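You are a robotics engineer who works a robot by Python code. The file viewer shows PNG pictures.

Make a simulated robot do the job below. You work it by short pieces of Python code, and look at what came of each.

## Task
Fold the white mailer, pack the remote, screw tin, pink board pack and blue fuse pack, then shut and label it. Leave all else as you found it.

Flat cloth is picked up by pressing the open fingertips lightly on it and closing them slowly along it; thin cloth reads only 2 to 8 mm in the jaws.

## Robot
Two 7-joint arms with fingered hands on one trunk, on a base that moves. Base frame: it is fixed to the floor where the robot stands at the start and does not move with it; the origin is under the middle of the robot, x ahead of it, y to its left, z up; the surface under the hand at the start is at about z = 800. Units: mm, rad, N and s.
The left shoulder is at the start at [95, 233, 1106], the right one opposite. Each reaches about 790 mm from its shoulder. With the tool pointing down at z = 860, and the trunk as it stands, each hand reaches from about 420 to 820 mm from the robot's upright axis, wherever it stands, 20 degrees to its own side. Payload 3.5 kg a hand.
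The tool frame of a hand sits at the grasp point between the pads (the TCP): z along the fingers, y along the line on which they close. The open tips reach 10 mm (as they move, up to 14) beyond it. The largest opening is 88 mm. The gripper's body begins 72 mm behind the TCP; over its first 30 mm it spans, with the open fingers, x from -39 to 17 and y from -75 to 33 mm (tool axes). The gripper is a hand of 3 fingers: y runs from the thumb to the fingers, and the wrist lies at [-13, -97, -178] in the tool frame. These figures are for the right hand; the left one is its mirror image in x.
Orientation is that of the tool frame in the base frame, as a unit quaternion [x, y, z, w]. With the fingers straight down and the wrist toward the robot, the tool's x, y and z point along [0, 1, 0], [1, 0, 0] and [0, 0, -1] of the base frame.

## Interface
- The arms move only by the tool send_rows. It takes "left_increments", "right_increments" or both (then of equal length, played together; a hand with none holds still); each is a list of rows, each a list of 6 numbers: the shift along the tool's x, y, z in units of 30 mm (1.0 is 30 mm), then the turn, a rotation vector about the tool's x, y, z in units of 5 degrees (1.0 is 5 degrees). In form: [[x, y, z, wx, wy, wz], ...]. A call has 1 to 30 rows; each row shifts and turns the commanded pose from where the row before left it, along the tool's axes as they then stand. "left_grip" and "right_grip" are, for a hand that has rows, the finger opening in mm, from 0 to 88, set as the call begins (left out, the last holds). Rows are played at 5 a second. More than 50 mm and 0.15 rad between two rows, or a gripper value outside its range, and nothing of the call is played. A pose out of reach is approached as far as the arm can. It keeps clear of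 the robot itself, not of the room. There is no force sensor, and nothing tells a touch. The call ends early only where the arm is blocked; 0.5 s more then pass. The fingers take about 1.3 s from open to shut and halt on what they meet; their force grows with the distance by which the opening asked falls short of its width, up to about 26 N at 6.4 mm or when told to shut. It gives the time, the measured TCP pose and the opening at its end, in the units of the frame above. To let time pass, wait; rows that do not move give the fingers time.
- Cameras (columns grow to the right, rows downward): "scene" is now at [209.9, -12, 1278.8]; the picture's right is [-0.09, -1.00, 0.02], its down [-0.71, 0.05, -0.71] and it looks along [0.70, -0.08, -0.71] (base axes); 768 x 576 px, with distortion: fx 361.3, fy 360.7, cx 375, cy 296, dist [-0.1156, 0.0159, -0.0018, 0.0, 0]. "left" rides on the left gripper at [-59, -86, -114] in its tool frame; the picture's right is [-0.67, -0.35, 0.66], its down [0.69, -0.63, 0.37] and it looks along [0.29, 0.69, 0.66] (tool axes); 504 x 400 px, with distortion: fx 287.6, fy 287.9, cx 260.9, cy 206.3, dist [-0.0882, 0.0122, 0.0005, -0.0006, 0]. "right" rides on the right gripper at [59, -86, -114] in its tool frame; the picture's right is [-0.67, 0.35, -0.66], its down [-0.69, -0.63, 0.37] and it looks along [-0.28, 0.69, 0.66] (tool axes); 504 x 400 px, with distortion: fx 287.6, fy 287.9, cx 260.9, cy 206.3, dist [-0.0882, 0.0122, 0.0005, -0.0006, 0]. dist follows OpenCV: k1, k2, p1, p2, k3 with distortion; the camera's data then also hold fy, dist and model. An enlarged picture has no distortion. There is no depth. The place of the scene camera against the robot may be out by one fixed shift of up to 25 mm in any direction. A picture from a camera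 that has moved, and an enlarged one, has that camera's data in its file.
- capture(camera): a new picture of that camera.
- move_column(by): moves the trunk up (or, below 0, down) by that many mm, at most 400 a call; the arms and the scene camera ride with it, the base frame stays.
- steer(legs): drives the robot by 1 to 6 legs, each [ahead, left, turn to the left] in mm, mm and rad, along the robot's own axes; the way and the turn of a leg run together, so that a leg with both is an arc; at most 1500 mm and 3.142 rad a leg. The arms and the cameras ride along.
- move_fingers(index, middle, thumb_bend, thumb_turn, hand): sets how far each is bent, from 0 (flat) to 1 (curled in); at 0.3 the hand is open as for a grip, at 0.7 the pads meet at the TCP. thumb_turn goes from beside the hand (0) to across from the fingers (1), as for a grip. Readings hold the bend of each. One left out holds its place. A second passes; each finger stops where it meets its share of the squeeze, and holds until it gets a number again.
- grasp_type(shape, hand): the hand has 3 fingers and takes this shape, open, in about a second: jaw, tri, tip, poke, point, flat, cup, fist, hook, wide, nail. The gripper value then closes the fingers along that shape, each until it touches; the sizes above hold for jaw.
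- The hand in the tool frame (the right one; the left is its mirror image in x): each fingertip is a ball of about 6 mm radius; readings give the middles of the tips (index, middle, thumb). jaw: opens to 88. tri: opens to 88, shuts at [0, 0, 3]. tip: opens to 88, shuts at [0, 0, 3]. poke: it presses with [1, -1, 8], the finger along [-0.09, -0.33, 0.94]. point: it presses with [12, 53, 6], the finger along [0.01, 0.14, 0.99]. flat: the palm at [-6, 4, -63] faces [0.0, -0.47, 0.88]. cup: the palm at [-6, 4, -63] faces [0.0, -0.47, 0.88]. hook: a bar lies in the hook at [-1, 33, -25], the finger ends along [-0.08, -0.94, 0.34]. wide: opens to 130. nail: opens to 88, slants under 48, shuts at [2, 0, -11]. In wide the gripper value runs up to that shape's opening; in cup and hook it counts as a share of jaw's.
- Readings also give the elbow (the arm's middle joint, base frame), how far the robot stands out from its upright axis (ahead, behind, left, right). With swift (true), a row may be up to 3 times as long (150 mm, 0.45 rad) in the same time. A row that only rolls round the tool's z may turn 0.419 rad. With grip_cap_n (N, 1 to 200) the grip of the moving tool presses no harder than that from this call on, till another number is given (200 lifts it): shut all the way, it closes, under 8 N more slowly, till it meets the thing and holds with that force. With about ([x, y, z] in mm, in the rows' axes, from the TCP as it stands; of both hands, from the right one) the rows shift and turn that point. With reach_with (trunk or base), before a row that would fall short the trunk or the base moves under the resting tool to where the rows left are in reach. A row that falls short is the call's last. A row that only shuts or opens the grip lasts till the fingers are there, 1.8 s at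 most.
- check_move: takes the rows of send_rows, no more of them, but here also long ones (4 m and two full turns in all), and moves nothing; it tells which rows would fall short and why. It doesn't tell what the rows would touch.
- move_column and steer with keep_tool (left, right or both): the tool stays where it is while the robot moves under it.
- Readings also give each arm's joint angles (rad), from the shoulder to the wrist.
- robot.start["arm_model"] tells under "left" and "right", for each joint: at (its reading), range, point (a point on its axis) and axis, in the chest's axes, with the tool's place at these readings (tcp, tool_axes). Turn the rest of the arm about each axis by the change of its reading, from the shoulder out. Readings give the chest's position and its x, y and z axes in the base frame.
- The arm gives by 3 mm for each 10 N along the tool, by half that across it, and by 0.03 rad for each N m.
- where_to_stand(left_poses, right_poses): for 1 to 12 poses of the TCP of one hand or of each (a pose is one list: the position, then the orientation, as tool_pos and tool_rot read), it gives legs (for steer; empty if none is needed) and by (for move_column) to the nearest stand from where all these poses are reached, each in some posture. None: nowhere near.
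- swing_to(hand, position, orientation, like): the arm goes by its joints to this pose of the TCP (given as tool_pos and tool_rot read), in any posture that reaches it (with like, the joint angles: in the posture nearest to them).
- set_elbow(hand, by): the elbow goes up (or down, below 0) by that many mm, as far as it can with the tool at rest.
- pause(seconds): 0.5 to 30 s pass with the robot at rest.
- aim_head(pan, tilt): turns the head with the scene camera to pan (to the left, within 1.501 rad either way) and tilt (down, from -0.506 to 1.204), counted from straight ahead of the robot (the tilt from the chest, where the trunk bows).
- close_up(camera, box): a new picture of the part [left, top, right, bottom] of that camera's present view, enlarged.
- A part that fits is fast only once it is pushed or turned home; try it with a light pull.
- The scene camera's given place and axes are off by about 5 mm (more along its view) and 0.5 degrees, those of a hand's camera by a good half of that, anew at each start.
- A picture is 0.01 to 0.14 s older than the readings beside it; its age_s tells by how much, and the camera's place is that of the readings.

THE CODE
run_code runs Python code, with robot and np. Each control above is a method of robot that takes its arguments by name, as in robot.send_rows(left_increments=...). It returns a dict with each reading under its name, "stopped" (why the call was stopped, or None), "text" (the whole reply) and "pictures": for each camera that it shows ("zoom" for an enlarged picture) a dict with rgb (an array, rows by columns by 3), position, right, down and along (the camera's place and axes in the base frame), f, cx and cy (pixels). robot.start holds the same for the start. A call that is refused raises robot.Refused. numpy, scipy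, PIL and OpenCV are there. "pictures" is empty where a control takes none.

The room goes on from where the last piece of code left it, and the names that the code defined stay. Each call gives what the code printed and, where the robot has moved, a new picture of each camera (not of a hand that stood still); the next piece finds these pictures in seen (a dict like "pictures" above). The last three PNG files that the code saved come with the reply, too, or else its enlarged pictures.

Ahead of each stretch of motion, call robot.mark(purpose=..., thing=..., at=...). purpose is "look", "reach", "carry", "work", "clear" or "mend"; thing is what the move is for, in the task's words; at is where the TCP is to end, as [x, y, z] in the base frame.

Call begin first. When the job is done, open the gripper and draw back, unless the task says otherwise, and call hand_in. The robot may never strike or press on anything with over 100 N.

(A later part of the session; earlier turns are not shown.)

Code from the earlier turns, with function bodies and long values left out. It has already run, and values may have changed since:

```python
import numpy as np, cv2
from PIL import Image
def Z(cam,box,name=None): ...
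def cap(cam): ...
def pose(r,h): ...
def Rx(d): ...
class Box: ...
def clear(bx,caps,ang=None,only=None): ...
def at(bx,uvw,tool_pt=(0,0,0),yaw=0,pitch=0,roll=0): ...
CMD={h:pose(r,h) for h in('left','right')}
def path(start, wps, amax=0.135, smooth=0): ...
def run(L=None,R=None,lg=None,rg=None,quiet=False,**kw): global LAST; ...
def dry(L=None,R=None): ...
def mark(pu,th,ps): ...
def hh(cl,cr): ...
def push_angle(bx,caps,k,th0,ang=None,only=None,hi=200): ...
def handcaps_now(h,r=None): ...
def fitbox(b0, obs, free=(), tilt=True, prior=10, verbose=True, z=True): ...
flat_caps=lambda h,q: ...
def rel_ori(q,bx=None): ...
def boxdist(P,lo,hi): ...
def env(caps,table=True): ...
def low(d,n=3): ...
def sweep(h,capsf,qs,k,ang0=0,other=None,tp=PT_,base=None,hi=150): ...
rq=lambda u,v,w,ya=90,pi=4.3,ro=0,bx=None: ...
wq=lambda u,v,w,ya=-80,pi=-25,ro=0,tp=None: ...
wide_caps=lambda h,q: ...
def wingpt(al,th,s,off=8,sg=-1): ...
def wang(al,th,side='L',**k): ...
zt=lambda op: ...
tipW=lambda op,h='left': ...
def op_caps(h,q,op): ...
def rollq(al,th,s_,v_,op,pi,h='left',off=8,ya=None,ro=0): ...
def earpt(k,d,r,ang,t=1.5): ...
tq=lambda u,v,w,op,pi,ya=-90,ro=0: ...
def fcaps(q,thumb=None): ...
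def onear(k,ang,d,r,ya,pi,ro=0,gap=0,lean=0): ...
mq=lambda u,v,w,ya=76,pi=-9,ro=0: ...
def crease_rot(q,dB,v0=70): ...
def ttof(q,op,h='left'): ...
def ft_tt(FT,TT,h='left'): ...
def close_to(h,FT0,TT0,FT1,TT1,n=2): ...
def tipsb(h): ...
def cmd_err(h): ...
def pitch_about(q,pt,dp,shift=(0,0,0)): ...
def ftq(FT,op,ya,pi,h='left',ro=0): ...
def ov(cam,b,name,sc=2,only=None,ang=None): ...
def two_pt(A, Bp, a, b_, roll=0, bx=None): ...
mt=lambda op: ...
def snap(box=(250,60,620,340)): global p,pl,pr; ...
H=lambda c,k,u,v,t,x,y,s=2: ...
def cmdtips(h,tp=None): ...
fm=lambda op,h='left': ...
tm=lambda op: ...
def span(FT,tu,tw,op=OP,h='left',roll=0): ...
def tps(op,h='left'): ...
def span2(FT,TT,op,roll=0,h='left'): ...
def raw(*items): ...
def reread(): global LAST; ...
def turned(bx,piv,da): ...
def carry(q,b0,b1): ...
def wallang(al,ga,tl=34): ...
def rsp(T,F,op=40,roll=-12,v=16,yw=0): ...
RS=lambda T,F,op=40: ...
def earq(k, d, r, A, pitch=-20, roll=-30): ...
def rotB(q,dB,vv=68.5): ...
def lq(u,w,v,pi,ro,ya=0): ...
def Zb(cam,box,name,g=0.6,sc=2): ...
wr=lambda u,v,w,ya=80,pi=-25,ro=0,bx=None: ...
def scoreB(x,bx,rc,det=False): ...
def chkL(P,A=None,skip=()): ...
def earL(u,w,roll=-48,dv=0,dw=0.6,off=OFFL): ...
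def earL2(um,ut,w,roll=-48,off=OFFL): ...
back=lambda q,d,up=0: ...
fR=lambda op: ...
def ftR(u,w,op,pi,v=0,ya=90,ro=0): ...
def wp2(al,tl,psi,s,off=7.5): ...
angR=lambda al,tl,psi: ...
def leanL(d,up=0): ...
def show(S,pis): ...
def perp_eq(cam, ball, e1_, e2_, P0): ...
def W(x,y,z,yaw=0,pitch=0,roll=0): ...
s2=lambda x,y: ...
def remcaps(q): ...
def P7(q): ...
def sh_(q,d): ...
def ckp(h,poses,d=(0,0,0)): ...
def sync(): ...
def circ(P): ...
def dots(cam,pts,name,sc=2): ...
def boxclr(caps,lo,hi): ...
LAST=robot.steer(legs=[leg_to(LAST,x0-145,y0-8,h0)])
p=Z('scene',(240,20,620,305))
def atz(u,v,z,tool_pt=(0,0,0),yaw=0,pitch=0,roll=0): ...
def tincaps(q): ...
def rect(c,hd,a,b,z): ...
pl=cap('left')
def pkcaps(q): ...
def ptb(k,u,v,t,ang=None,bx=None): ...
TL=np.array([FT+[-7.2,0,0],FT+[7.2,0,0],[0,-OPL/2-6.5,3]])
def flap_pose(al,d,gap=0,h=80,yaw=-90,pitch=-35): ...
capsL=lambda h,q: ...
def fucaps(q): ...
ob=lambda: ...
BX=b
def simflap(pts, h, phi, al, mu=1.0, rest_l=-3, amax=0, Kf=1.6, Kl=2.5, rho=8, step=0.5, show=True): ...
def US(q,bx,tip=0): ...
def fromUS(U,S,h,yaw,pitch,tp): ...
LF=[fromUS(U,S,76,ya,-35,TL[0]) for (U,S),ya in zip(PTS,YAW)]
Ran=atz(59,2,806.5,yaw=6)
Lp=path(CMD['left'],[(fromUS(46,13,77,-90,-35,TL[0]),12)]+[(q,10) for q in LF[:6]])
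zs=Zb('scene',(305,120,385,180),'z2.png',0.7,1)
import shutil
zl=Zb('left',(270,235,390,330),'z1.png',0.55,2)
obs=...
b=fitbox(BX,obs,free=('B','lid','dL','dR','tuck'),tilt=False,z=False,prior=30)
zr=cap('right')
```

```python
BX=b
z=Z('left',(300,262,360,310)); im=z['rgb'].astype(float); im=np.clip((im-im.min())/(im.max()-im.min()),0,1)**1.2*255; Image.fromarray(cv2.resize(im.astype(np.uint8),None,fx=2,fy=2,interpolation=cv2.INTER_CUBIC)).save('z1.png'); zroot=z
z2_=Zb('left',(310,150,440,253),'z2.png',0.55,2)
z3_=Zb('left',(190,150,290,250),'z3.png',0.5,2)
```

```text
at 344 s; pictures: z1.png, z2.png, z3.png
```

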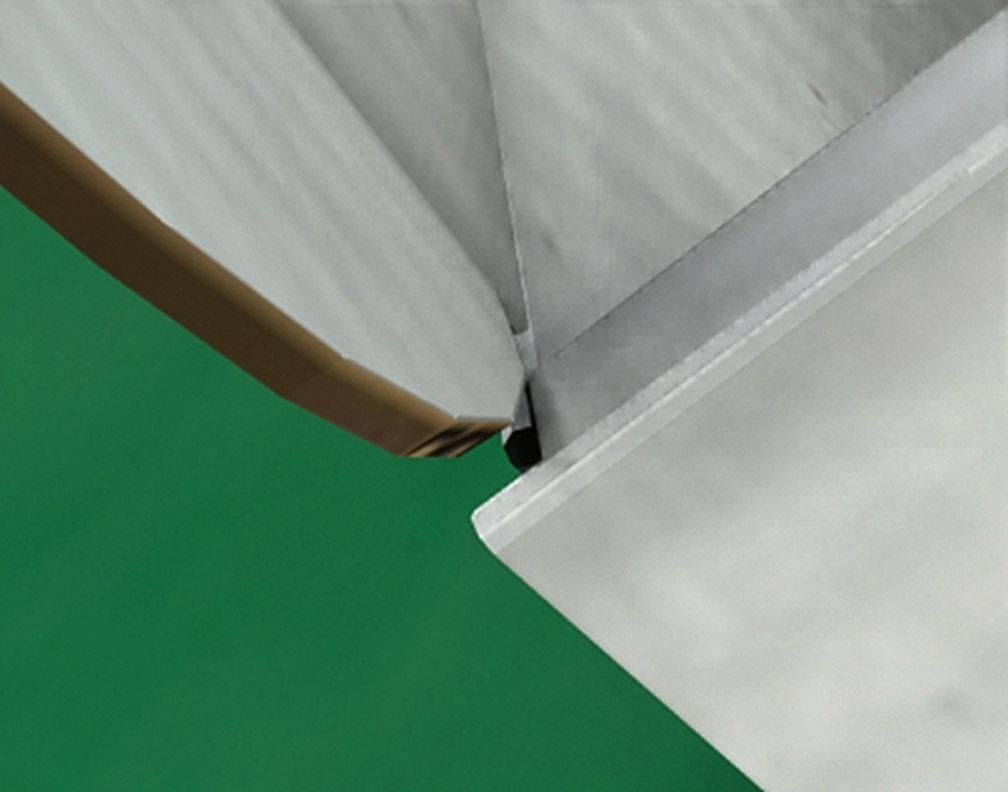

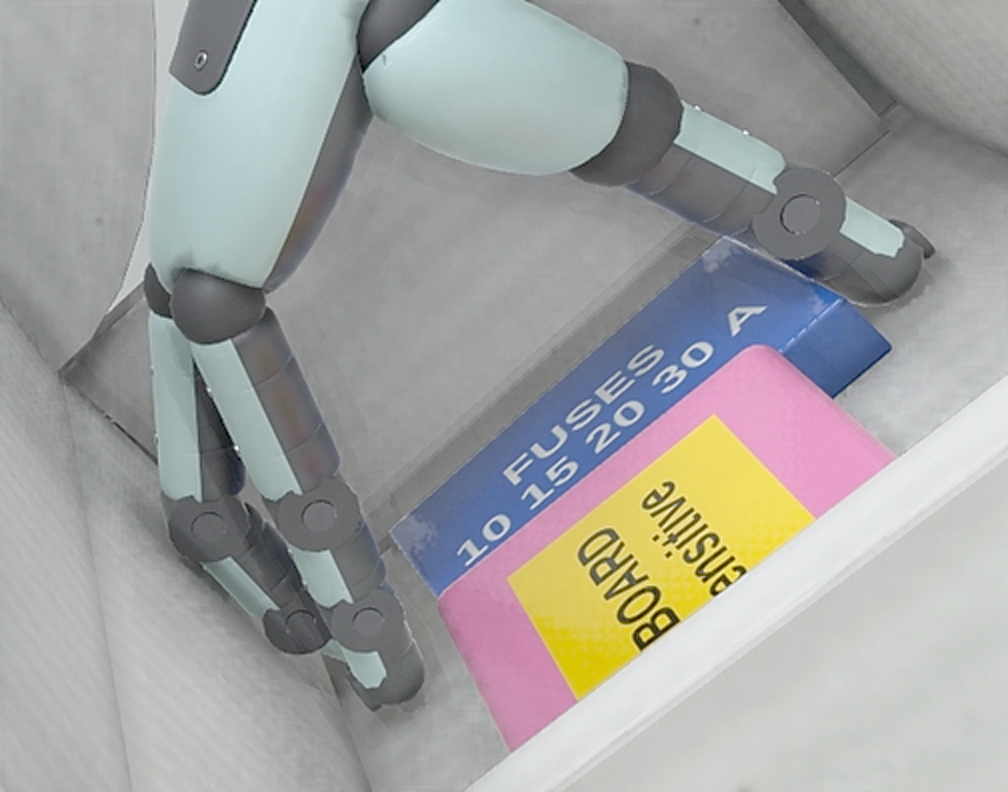

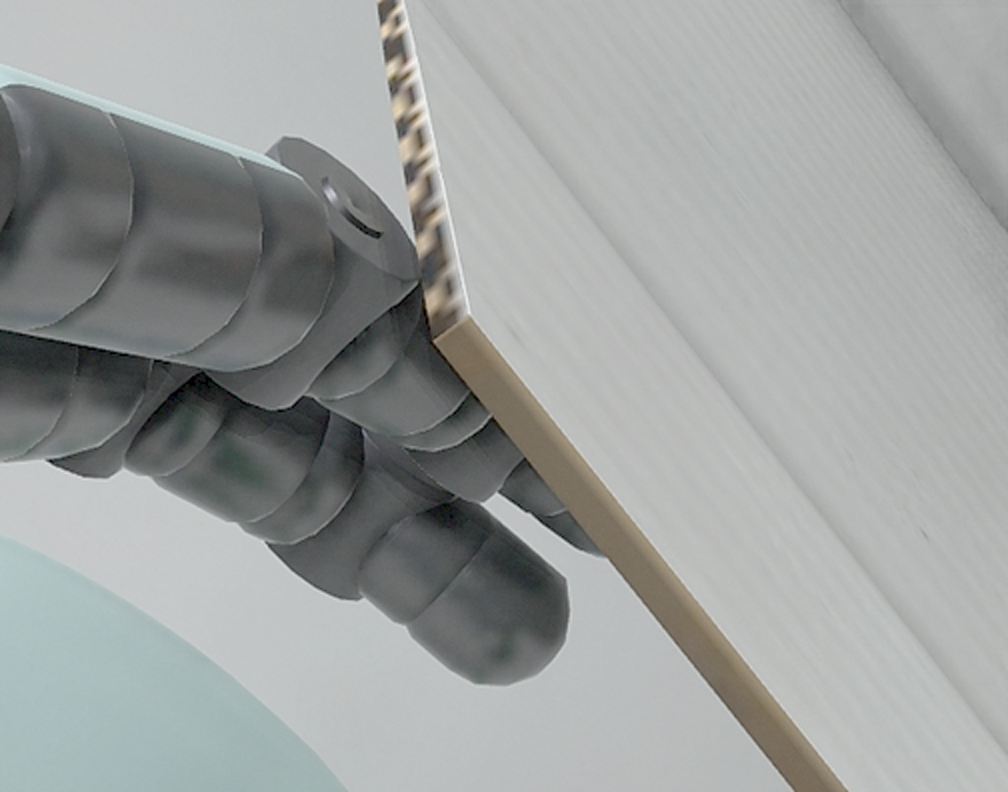

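```python
def fromUS(U,S,h,yaw,pitch,tp):
    A=dict(BX.ang); A['lid']=-3; return at(BX,ptb('lid',-98-U,138+h,1.5+S,A),tp,yaw,pitch)
print(US(pose(LAST,'left'),BX))
PTS=[(52,8),(51,16),(48,26),(42,35),(33,42),(23,46),(12,47),(0,47)]
o=simflap([(52,6)]+PTS,60,6,8)
YAW=[-112,-112,-110,-105,-98,-90,-82,-72]
LF=[fromUS(U,S,60,ya,-35,TL[0]) for (U,S),ya in zip(PTS,YAW)]
for q,(P,ph,al,d,Fn) in zip(LF,o):
    c=capsL('left',q); A=dict(BX.ang); A['lid']=ph; th,m=push_angle(BX,c,'dL',int(al)-6,A,hi=150); A['dL']=th; cl_=clear(BX,c,A); cl_.pop('dL')
    print(al,th,m,low(cl_,2),low(env(c),2))
dry(LF)
```

```text
((np.float64(26.327304077665445), np.float64(16.740979918627772)), np.float64(80.45437657672582))
(array([52.,  8.]), np.float64(6.0), np.float64(8.0), np.float64(51.4), 0.0)
(array([51., 16.]), np.float64(7.8), np.float64(14.3), np.float64(50.6), np.float64(0.74))
(array([48., 26.]), np.float64(9.3), np.float64(24.6), np.float64(49.1), np.float64(1.09))
(array([42., 35.]), np.float64(9.4), np.float64(37.3), np.float64(46.7), np.float64(1.59))
(array([33., 42.]), np.float64(8.7), np.float64(52.4), np.float64(43.7), np.float64(2.01))
(array([23., 46.]), np.float64(7.1), np.float64(68.0), np.float64(41.5), np.float64(2.27))
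(array([12., 47.]), np.float64(5.4), np.float64(84.1), np.float64(39.3), np.float64(2.55))
(array([-0., 47.]), np.float64(5.9), np.float64(102.2), np.float64(36.9), np.float64(2.91))
8.0 8 (0.7, 'idxtip') [('lid', 41.9, 'midtip'), ('tL', 62.4, 'midtip')] [('disp', 53.1, 'thumb'), ('label', 55.2, 'cam')]
14.3 14 (-0.0, 'idxtip') [('lid', 39.7, 'midtip'), ('tL', 61.6, 'midtip')] [('disp', 55.1, 'thumb'), ('label', 56.5, 'cam')]
24.6 24 (-0.0, 'idxtip') [('lid', 36.6, 'midtip'), ('tL', 60.5, 'midtip')] [('disp', 60.3, 'thumb'), ('label', 61.3, 'cam')]
37.3 37 (0.3, 'idxtip') [('lid', 32.3, 'midtip'), ('tL', 58.6, 'midtip')] [('disp', 70.0, 'thumb'), ('label', 71.6, 'wrist')]
52.4 52 (0.2, 'idxtip') [('lid', 27.3, 'midtip'), ('tL', 56.0, 'midtip')] [('label', 71.9, 'wrist'), ('disp', 78.3, 'wrist')]
68.0 68 (0.3, 'idxtip') [('lid', 23.3, 'midtip'), ('tuck', 53.0, 'mid')] [('label', 75.7, 'wrist'), ('table', 83.3, 'thumbtip')]
84.1 84 (-0.0, 'idxtip') [('lid', 19.6, 'midtip'), ('tuck', 48.6, 'mid')] [('table', 83.3, 'thumbtip'), ('label', 85.6, 'wrist')]
102.2 103 (0.4, 'idxtip') [('lid', 16.0, 'midtip'), ('tuck', 43.4, 'mid')] [('table', 83.3, 'thumbtip'), ('label', 104.3, 'wrist')]
8 rows; ['every row is in reach']
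at 344 s; pictures: scene
```

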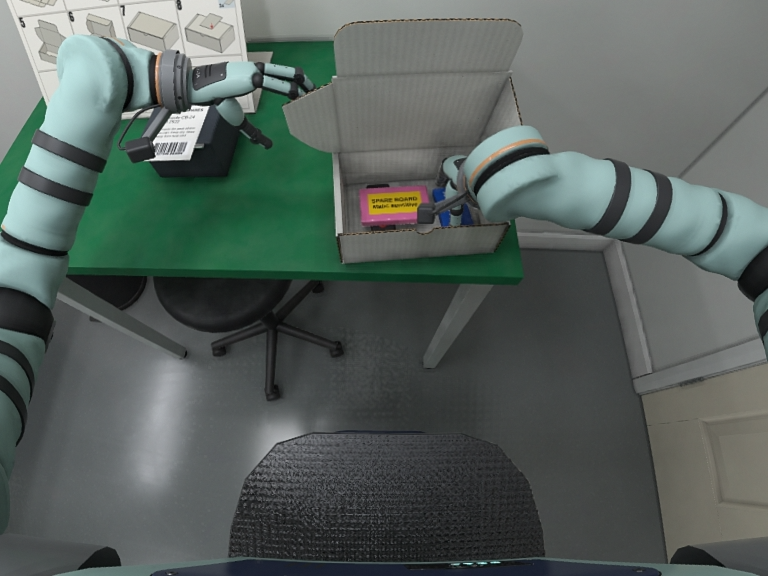

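```python
nb=Box(BX.w(0,-3,0),BX.hd); nb.ang=dict(BX.ang); BX=nb
LF=[fromUS(U,S,60,ya,-35,TL[0]) for (U,S),ya in zip(PTS,YAW)]
Ran=(CMD['right'][0]+[0,0,-2.5],CMD['right'][1])
mark('mend','left dust flap of the mailer',LF[2])
run(path(CMD['left'],[(fromUS(42,3,68,-104,-35,TL[0]),14),(fromUS(52,4,60,-112,-35,TL[0]),12)],smooth=1),[Ran]); snap((240,20,620,305)); ov(p,BX,'z1.png',2)
```

```text
left uvw [-181.5   84.6  111.6] err [-1.   0.2  1.5] rot(deg) [0.  0.  0.2] open 67.9 [0.4, 0.39, 0.39, 0.98] tips [[-5.3, 38.8, 3.6], [10.4, 40.0, 3.3], [0.1, -40.8, 2.6]]
right uvw [52.3  7.6  6.6] err [-2.4 -0.6  7.6] rot(deg) [ 1.4 -0.4 -0.3] open 81.2 [0.32, 0.32, 0.34, 0.97] tips [[4.7, 48.1, 2.8], [-9.3, 48.0, 3.2], [-0.3, -50.1, 1.1]]
t 345.6 stopped None chest [37.6, -545.9, 1093.7]
at 346 s; pictures: scene, left, z2.png, z3.png, z1.png
```

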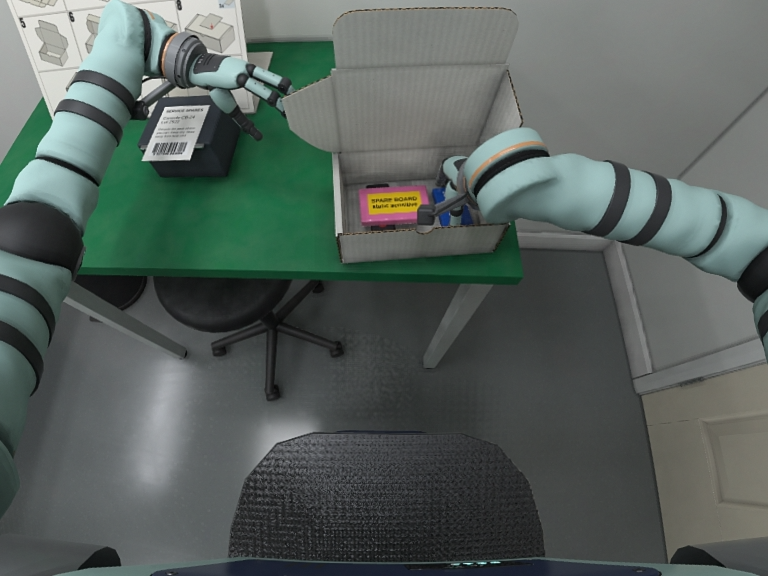

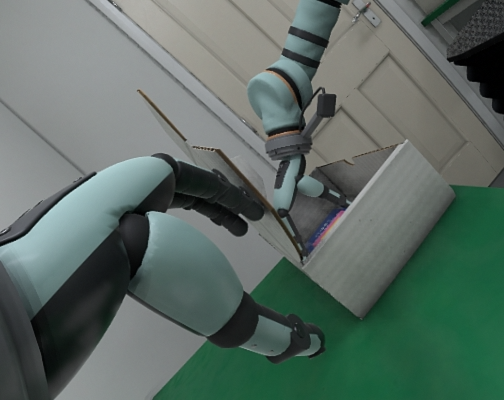

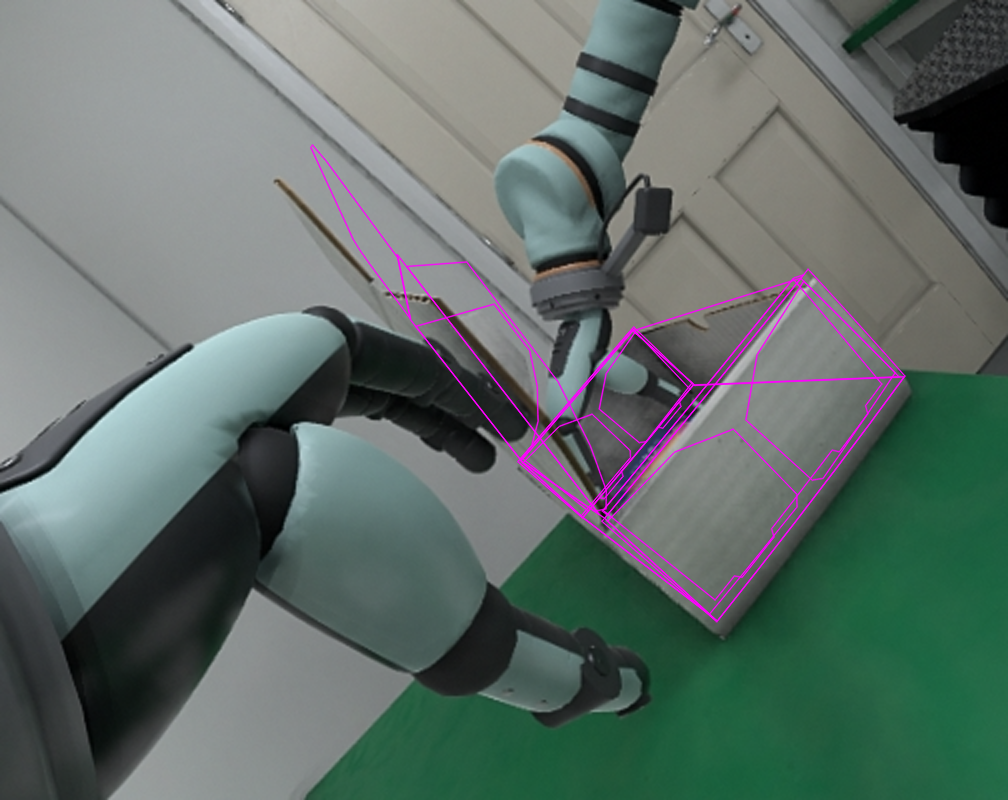

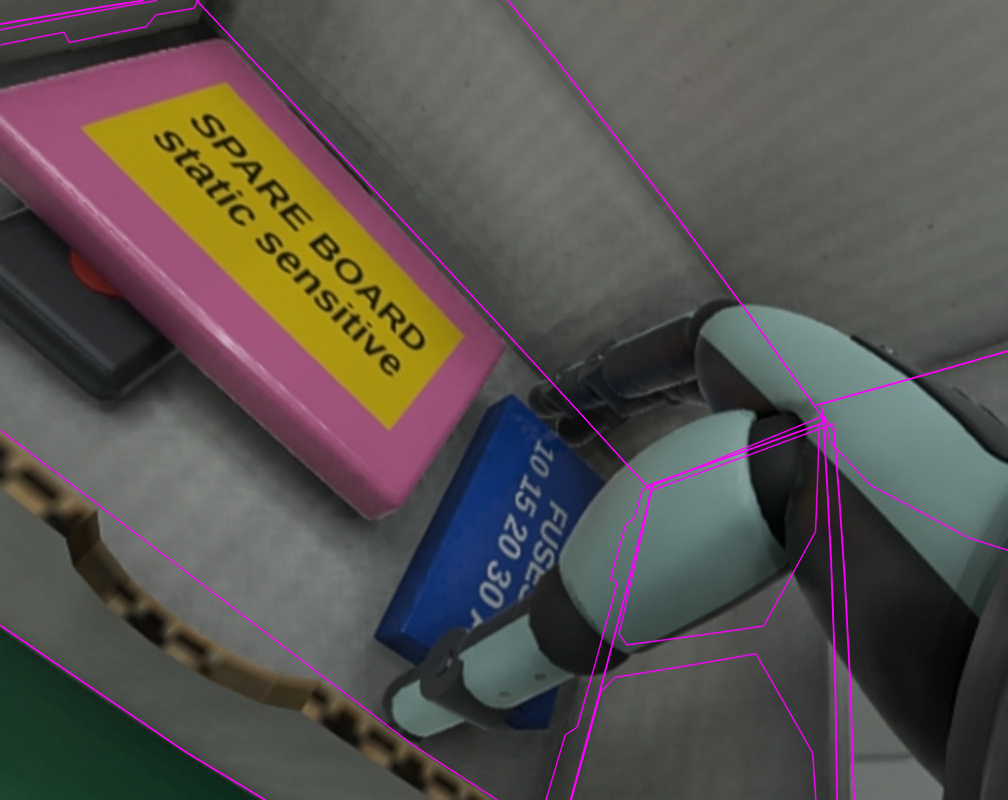

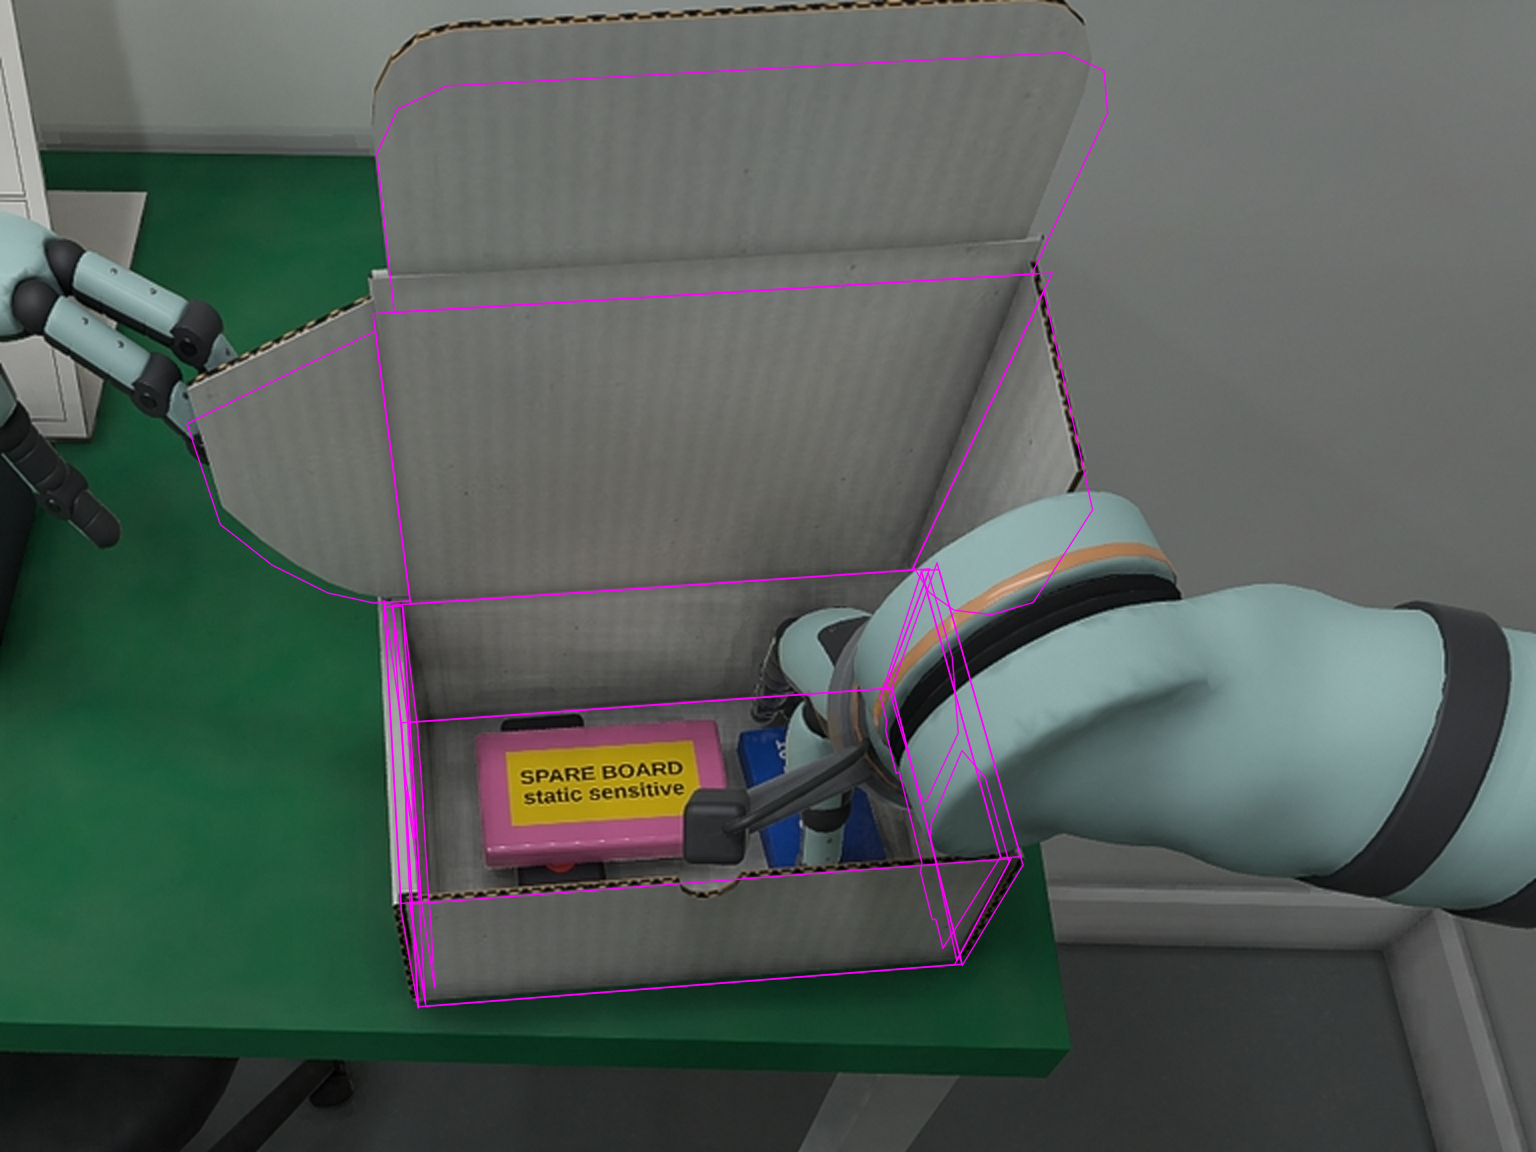

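```python
st0=(p,pl)
run(path(CMD['left'],[(fromUS(49,10,60,-112,-35,TL[0]),5),(fromUS(47,20,60,-112,-35,TL[0]),5)])); snap((240,20,620,305)); ov(p,BX,'z1.png',2); zl=Zb('left',(170,120,340,290),'z3.png',0.55,2)
```

```text
left uvw [-176.6   66.7  110.5] err [-1.2 -1.7 -0.1] rot(deg) [ 0.1  0.1 -0. ] open 67.9 [0.4, 0.39, 0.39, 0.98] tips [[-5.5, 38.4, 4.1], [10.4, 40.0, 3.3], [0.1, -40.8, 2.6]]
right uvw [52.   7.3  6.6] err [-2.6 -1.   7.6] rot(deg) [ 1.3 -0.4 -0.3] open 80.5 [0.32, 0.31, 0.35, 0.98] tips [[4.7, 48.1, 2.8], [-8.4, 48.9, 2.9], [-0.1, -48.8, 1.2]]
t 346.9 stopped None chest [39.8, -545.8, 1095.0]
at 347 s; pictures: scene, right, left, z2.png, z1.png, z3.png
```

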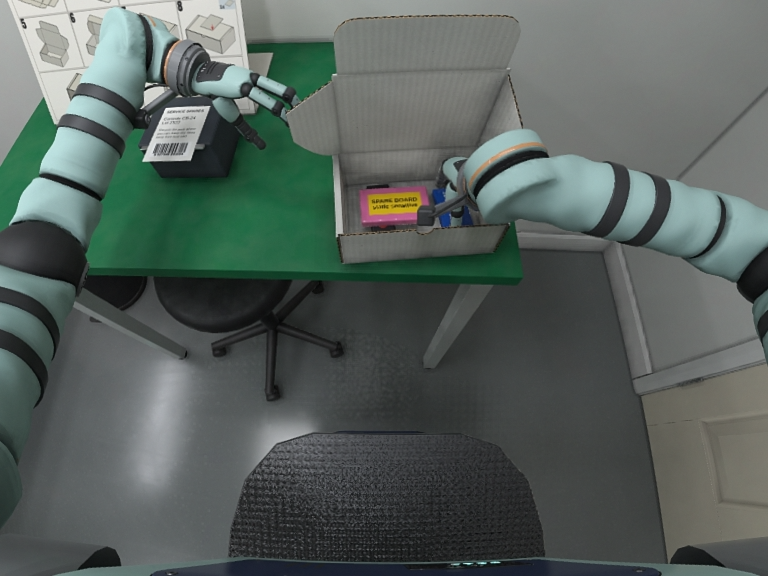

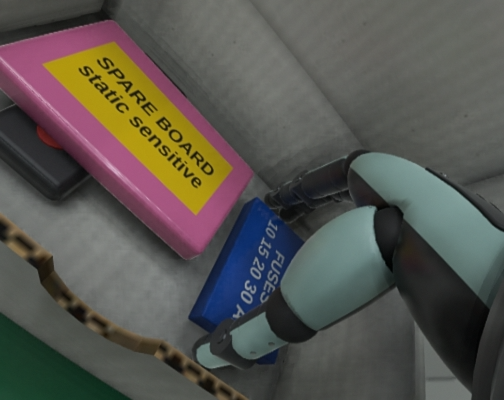

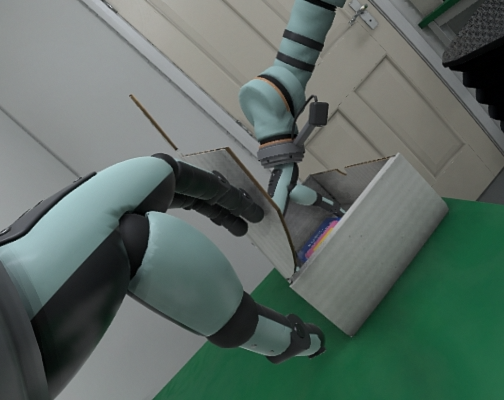

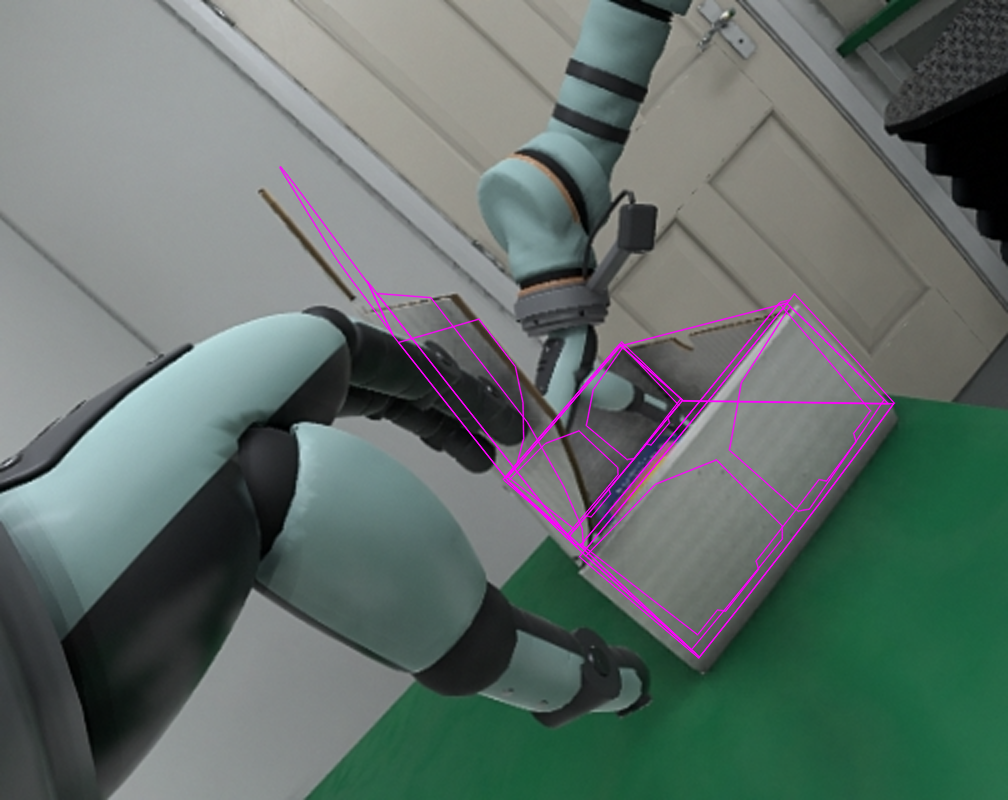

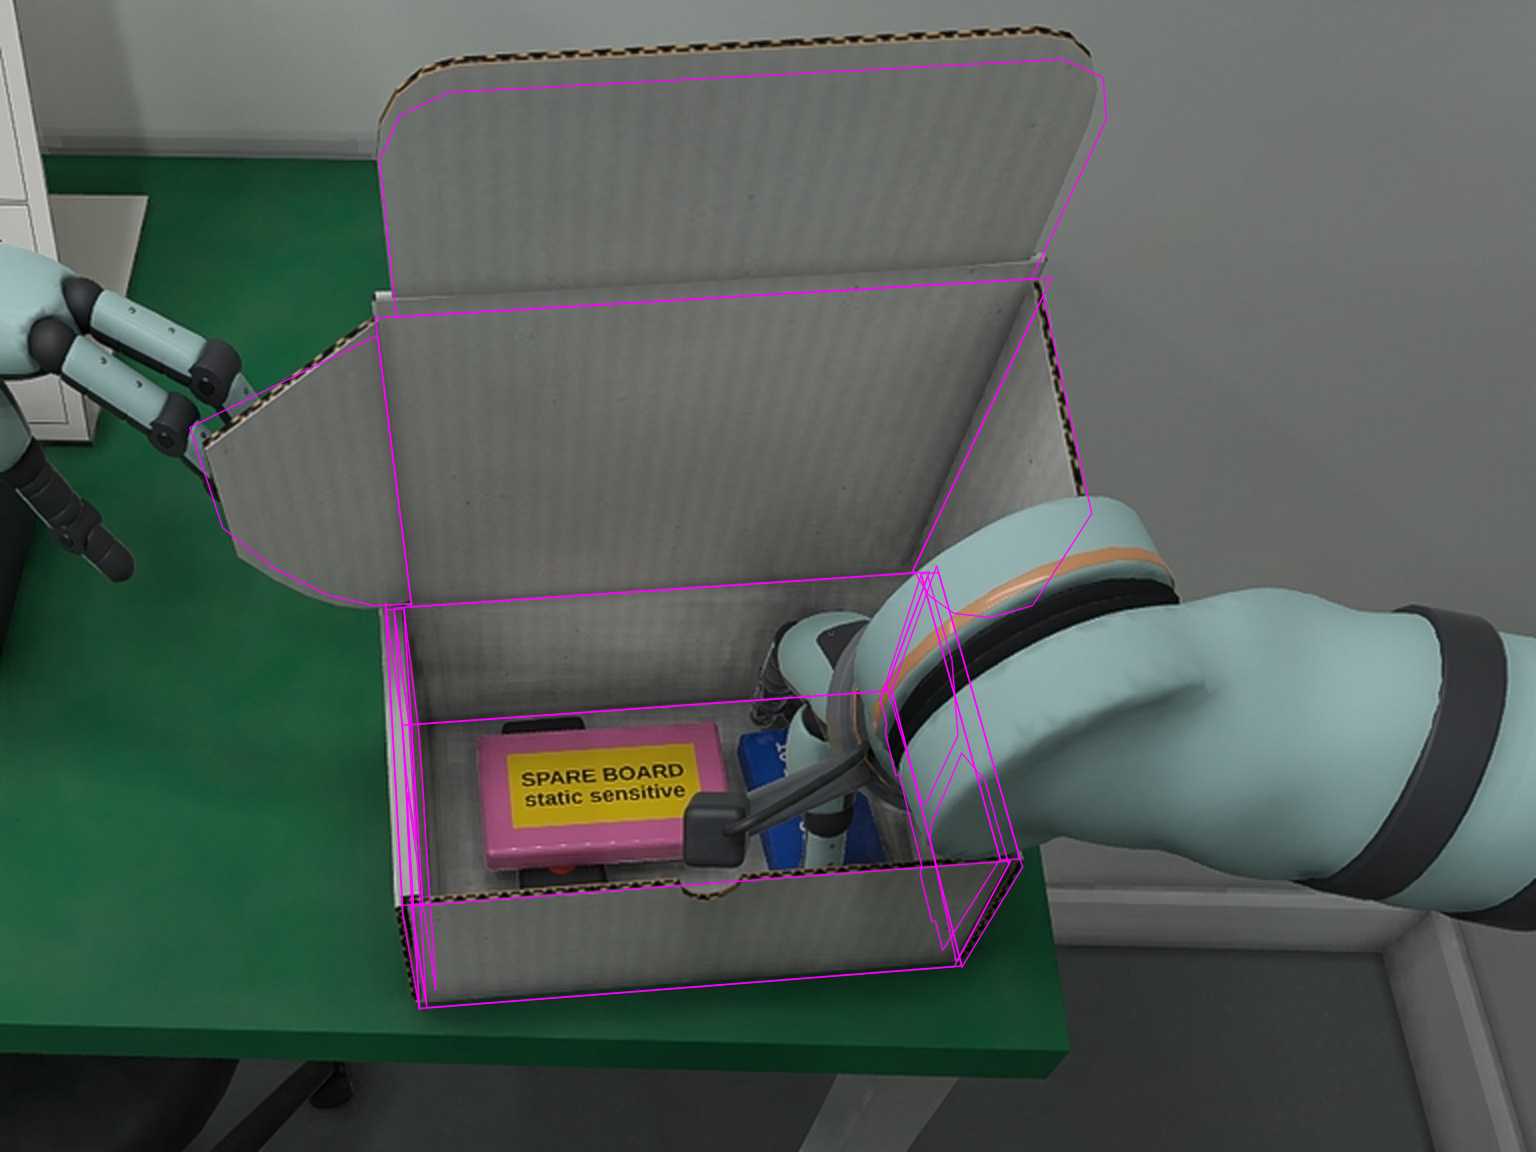

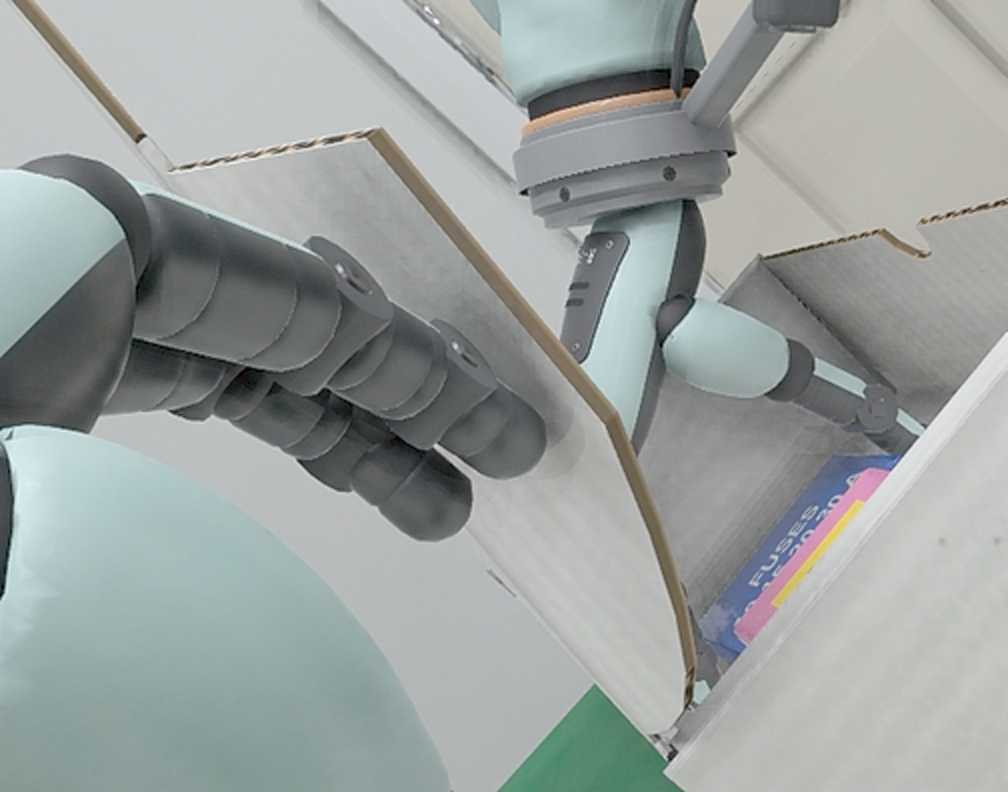

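```python
simflap([(47,20),(42,29),(34,37),(23,42),(11,43),(0,43),(-11,42),(-21,40),(-29,37),(-35,33)],60,5,24)
run(path(CMD['left'],[(fromUS(42,29,60,-110,-35,TL[0]),7),(fromUS(34,37,60,-105,-35,TL[0]),7),(fromUS(23,42,61,-98,-35,TL[0]),7)])); snap((240,20,620,305)); ov(p,BX,'z1.png',2); zl=Zb('left',(170,120,340,290),'z3.png',0.55,2)
```

```text
(array([42., 29.]), np.float64(5.6), np.float64(35.3), np.float64(45.8), np.float64(1.55))
(array([34., 37.]), np.float64(5.8), np.float64(49.7), np.float64(43.2), np.float64(2.02))
(array([23., 42.]), np.float64(4.2), np.float64(67.4), np.float64(40.6), np.float64(2.31))
(array([11., 43.]), np.float64(2.4), np.float64(85.4), np.float64(38.1), np.float64(2.65))
(array([-0., 43.]), np.float64(3.0), np.float64(102.6), np.float64(35.8), np.float64(3.0))
(array([-11.,  42.]), np.float64(6.1), np.float64(122.2), np.float64(33.3), np.float64(3.46))
(array([-21.,  40.]), np.float64(5.0), np.float64(135.7), np.float64(37.2), np.float64(3.22))
(array([-29.,  37.]), np.float64(-1.2), np.float64(139.6), np.float64(44.9), np.float64(2.7))
(array([-35.,  33.]), np.float64(-5.9), np.float64(143.3), np.float64(49.6), np.float64(2.47))
left uvw [-155.2   36.2  113.5] err [-0.3 -2.4  1.2] rot(deg) [ 0.2 -0.1  0. ] open 69.1 [0.38, 0.39, 0.39, 0.98] tips [[-5.7, 41.0, 3.4], [10.4, 40.0, 3.3], [0.1, -40.8, 2.6]]
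right uvw [51.8  8.1  6.7] err [-2.9 -0.2  7.7] rot(deg) [ 1.1 -0.4 -0.2] open 78.6 [0.35, 0.34, 0.35, 0.98] tips [[5.1, 42.2, 4.6], [-8.5, 46.7, 3.6], [-0.1, -47.4, 2.5]]
t 348.7 stopped None chest [40.0, -545.4, 1094.5]
at 349 s; pictures: scene, right, left, z2.png, z1.png, z3.png
```

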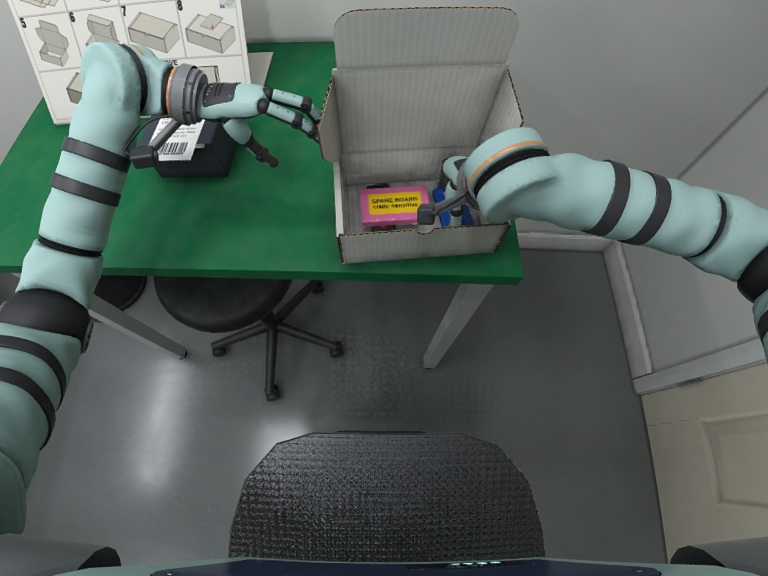

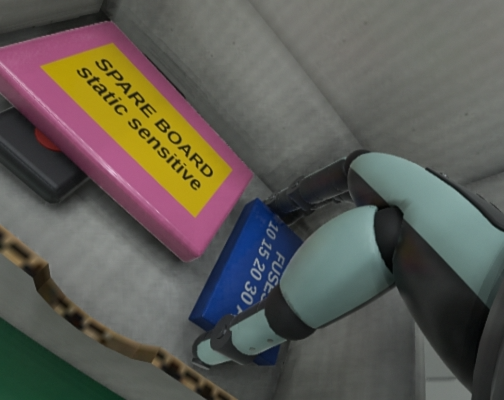

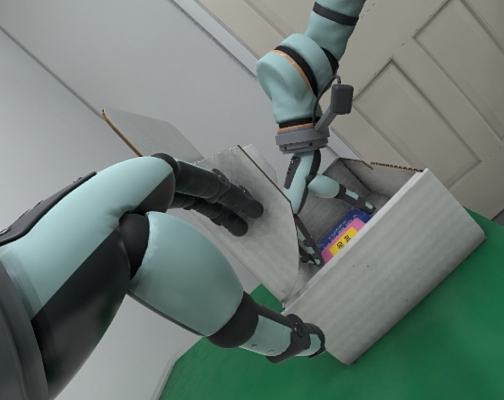

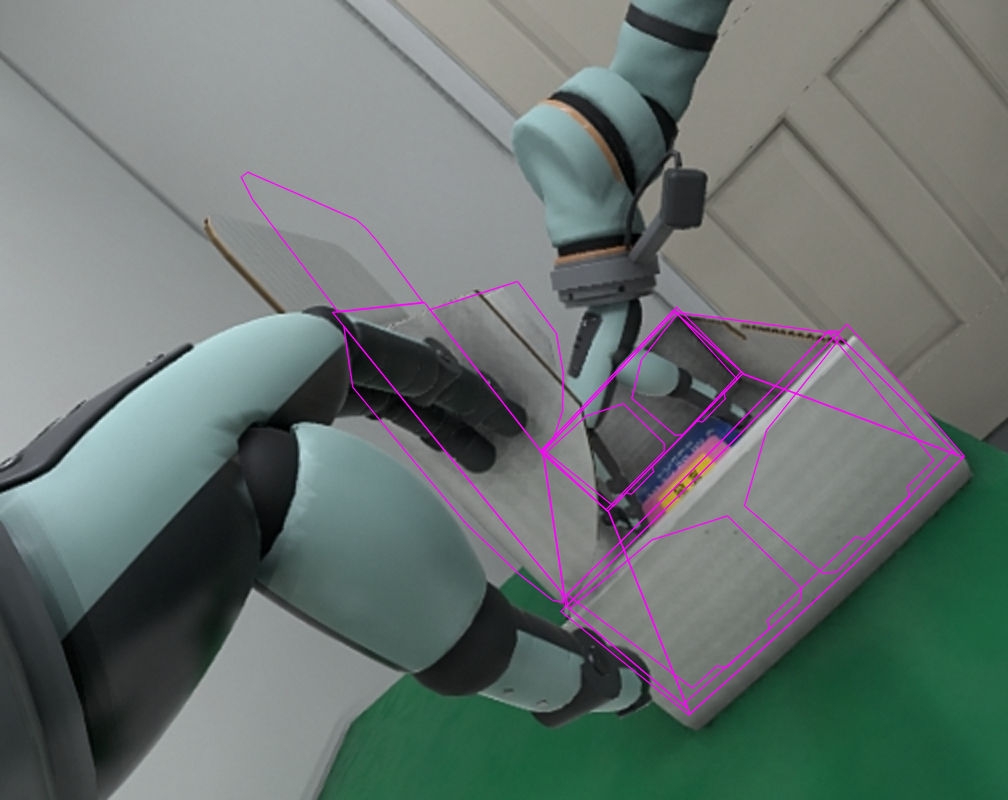

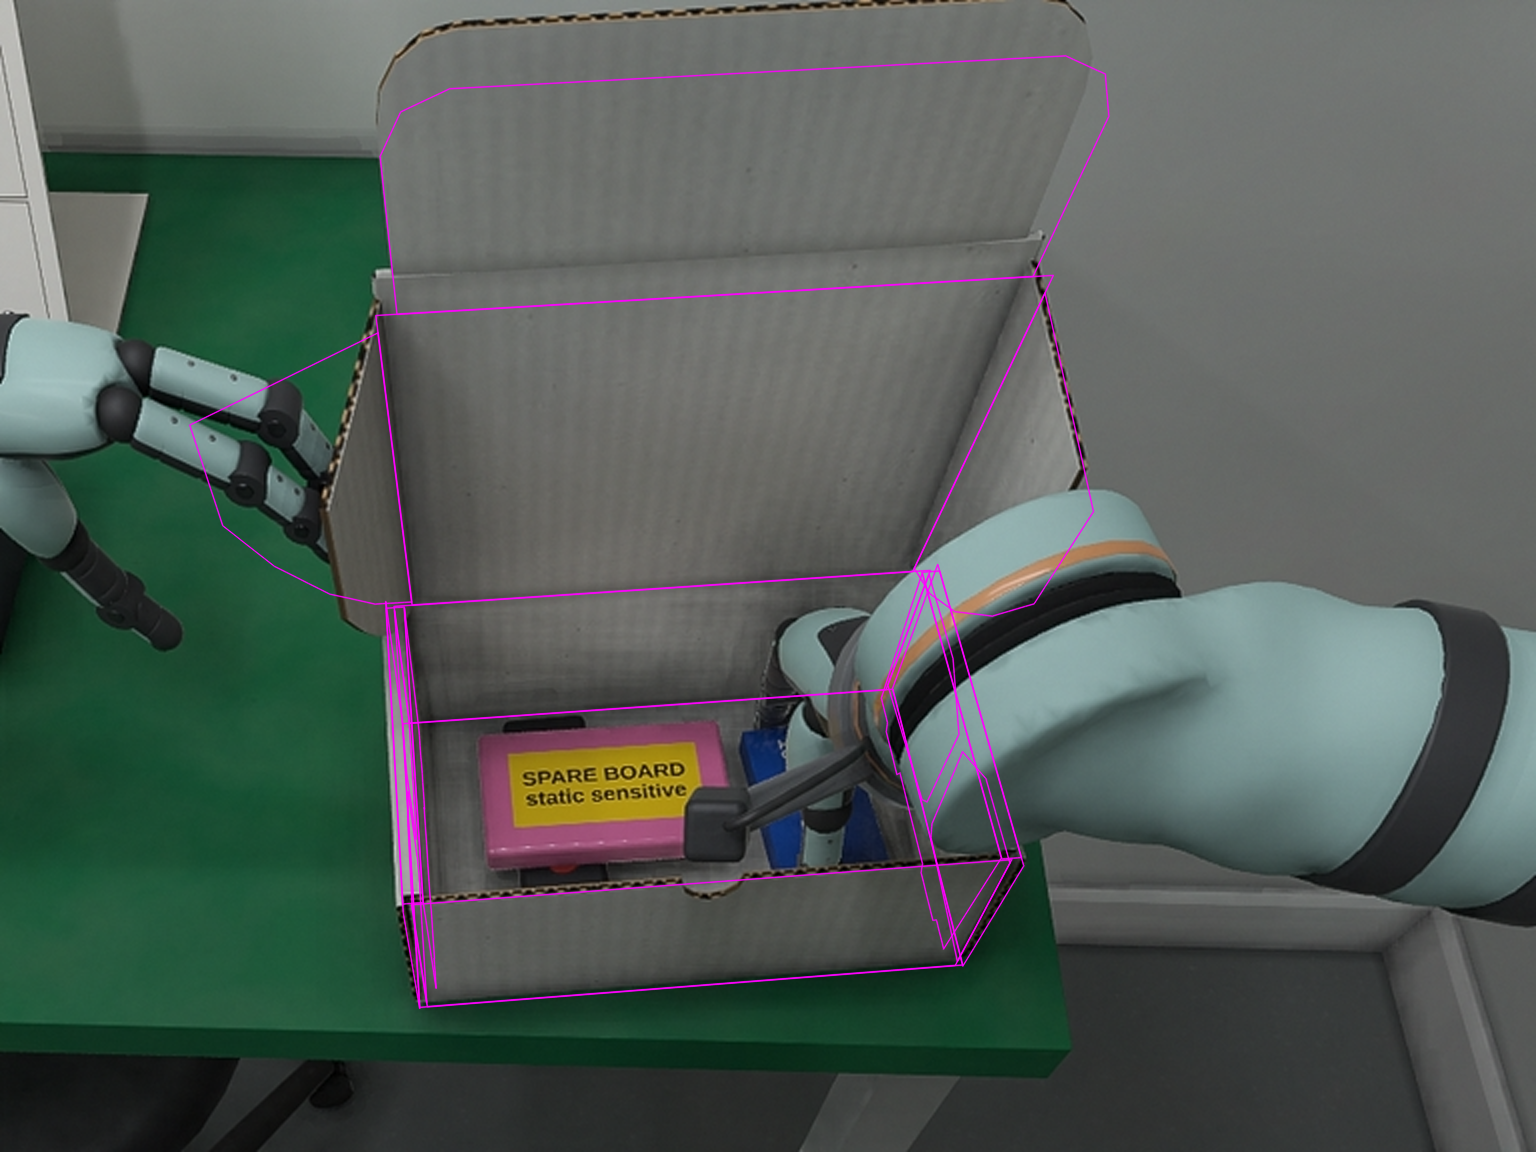

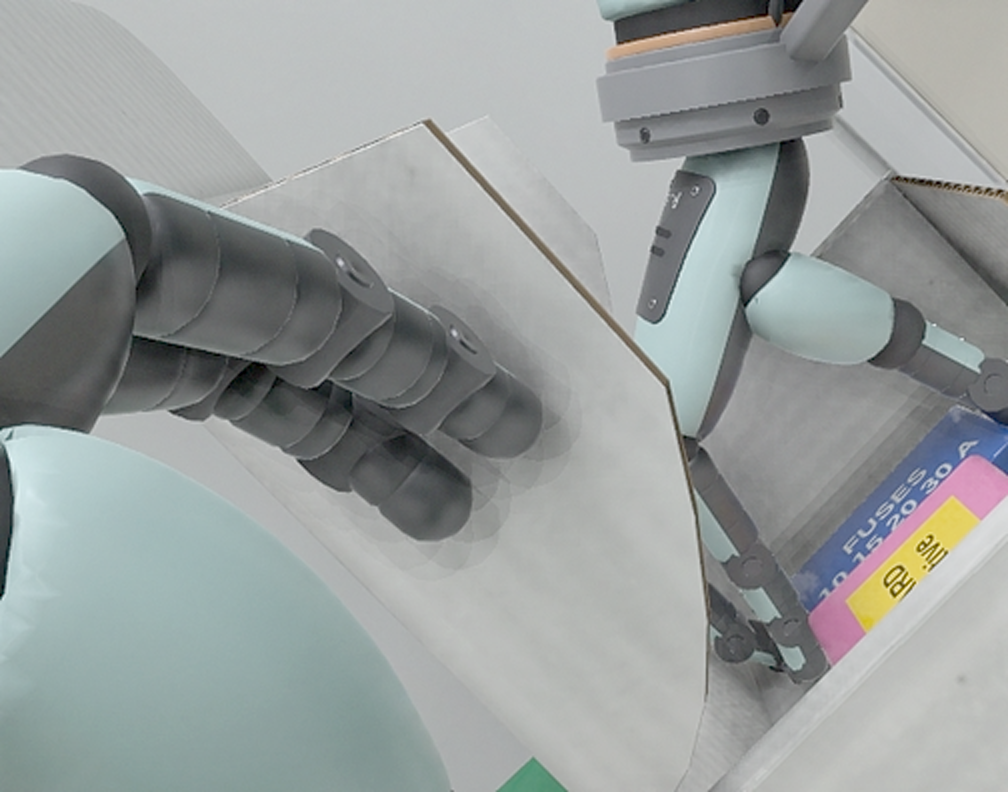

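```python
BX.ang.update(lid=2.5,dL=70,tuck=0.5,dR=80,B=90.5)
PT2=[(11,44,62,-88),(0,44,63,-78),(-11,43,65,-67),(-21,40,67,-57),(-29,37,68,-49),(-35,33,69,-43)]
o=simflap([(23,44)]+[x[:2] for x in PT2],64,2.5,70,amax=70)
LF=[fromUS(U,S,h,ya,-35,TL[0]) for U,S,h,ya in PT2]
cr=handcaps_now('right')
for q,(P,ph,al,d,Fn) in zip(LF,o):
    c=capsL('left',q); A=dict(BX.ang); A['lid']=ph; th,m=push_angle(BX,c,'dL',int(al)-6,A,hi=150); A['dL']=th; cl_=clear(BX,c,A); cl_.pop('dL')
    print(al,th,m,low(cl_,2),low(env(c),1),hh(c,cr))
dry(LF)
```

```text
(array([11., 44.]), np.float64(0.1), np.float64(85.8), np.float64(41.2), np.float64(2.45))
(array([ 0., 44.]), np.float64(0.7), np.float64(101.6), np.float64(39.1), np.float64(2.74))
(array([-11.,  43.]), np.float64(3.2), np.float64(119.2), np.float64(36.9), np.float64(3.09))
(array([-21.,  40.]), np.float64(4.4), np.float64(135.6), np.float64(37.2), np.float64(3.23))
(array([-29.,  37.]), np.float64(-1.4), np.float64(139.5), np.float64(45.0), np.float64(2.69))
(array([-35.,  33.]), np.float64(-6.1), np.float64(143.0), np.float64(49.9), np.float64(2.45))
85.8 86 (0.1, 'idxtip') [('lid', 20.7, 'midtip'), ('tuck', 48.6, 'mid')] [('label', 80.8, 'wrist')] (123.6, 'idxtip', 'cam')
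101.6 102 (0.3, 'idxtip') [('lid', 17.9, 'midtip'), ('tuck', 44.0, 'mid')] [('table', 86.7, 'thumbtip')] (117.4, 'idxtip', 'cam')
119.2 124 (0.1, 'midtip') [('lid', 14.5, 'midtip'), ('tuck', 37.1, 'mid')] [('table', 88.6, 'thumbtip')] (112.7, 'idxtip', 'cam')
135.6 145 (0.0, 'midtip') [('lid', 11.0, 'midtip'), ('oL', 27.7, 'thumbtip')] [('table', 90.5, 'thumbtip')] (110.4, 'idxtip', 'cam')
139.5 144 (0.1, 'midtip') [('lid', 16.2, 'midtip'), ('tL', 19.6, 'thumbtip')] [('table', 91.4, 'thumbtip')] (108.9, 'idx', 'cam')
143.0 145 (0.0, 'midtip') [('tL', 16.5, 'thumbtip'), ('oL', 17.8, 'thumbtip')] [('table', 92.2, 'thumbtip')] (96.1, 'cam', 'cam')
6 rows; ['every row is in reach']
at 349 s; pictures: scene
```

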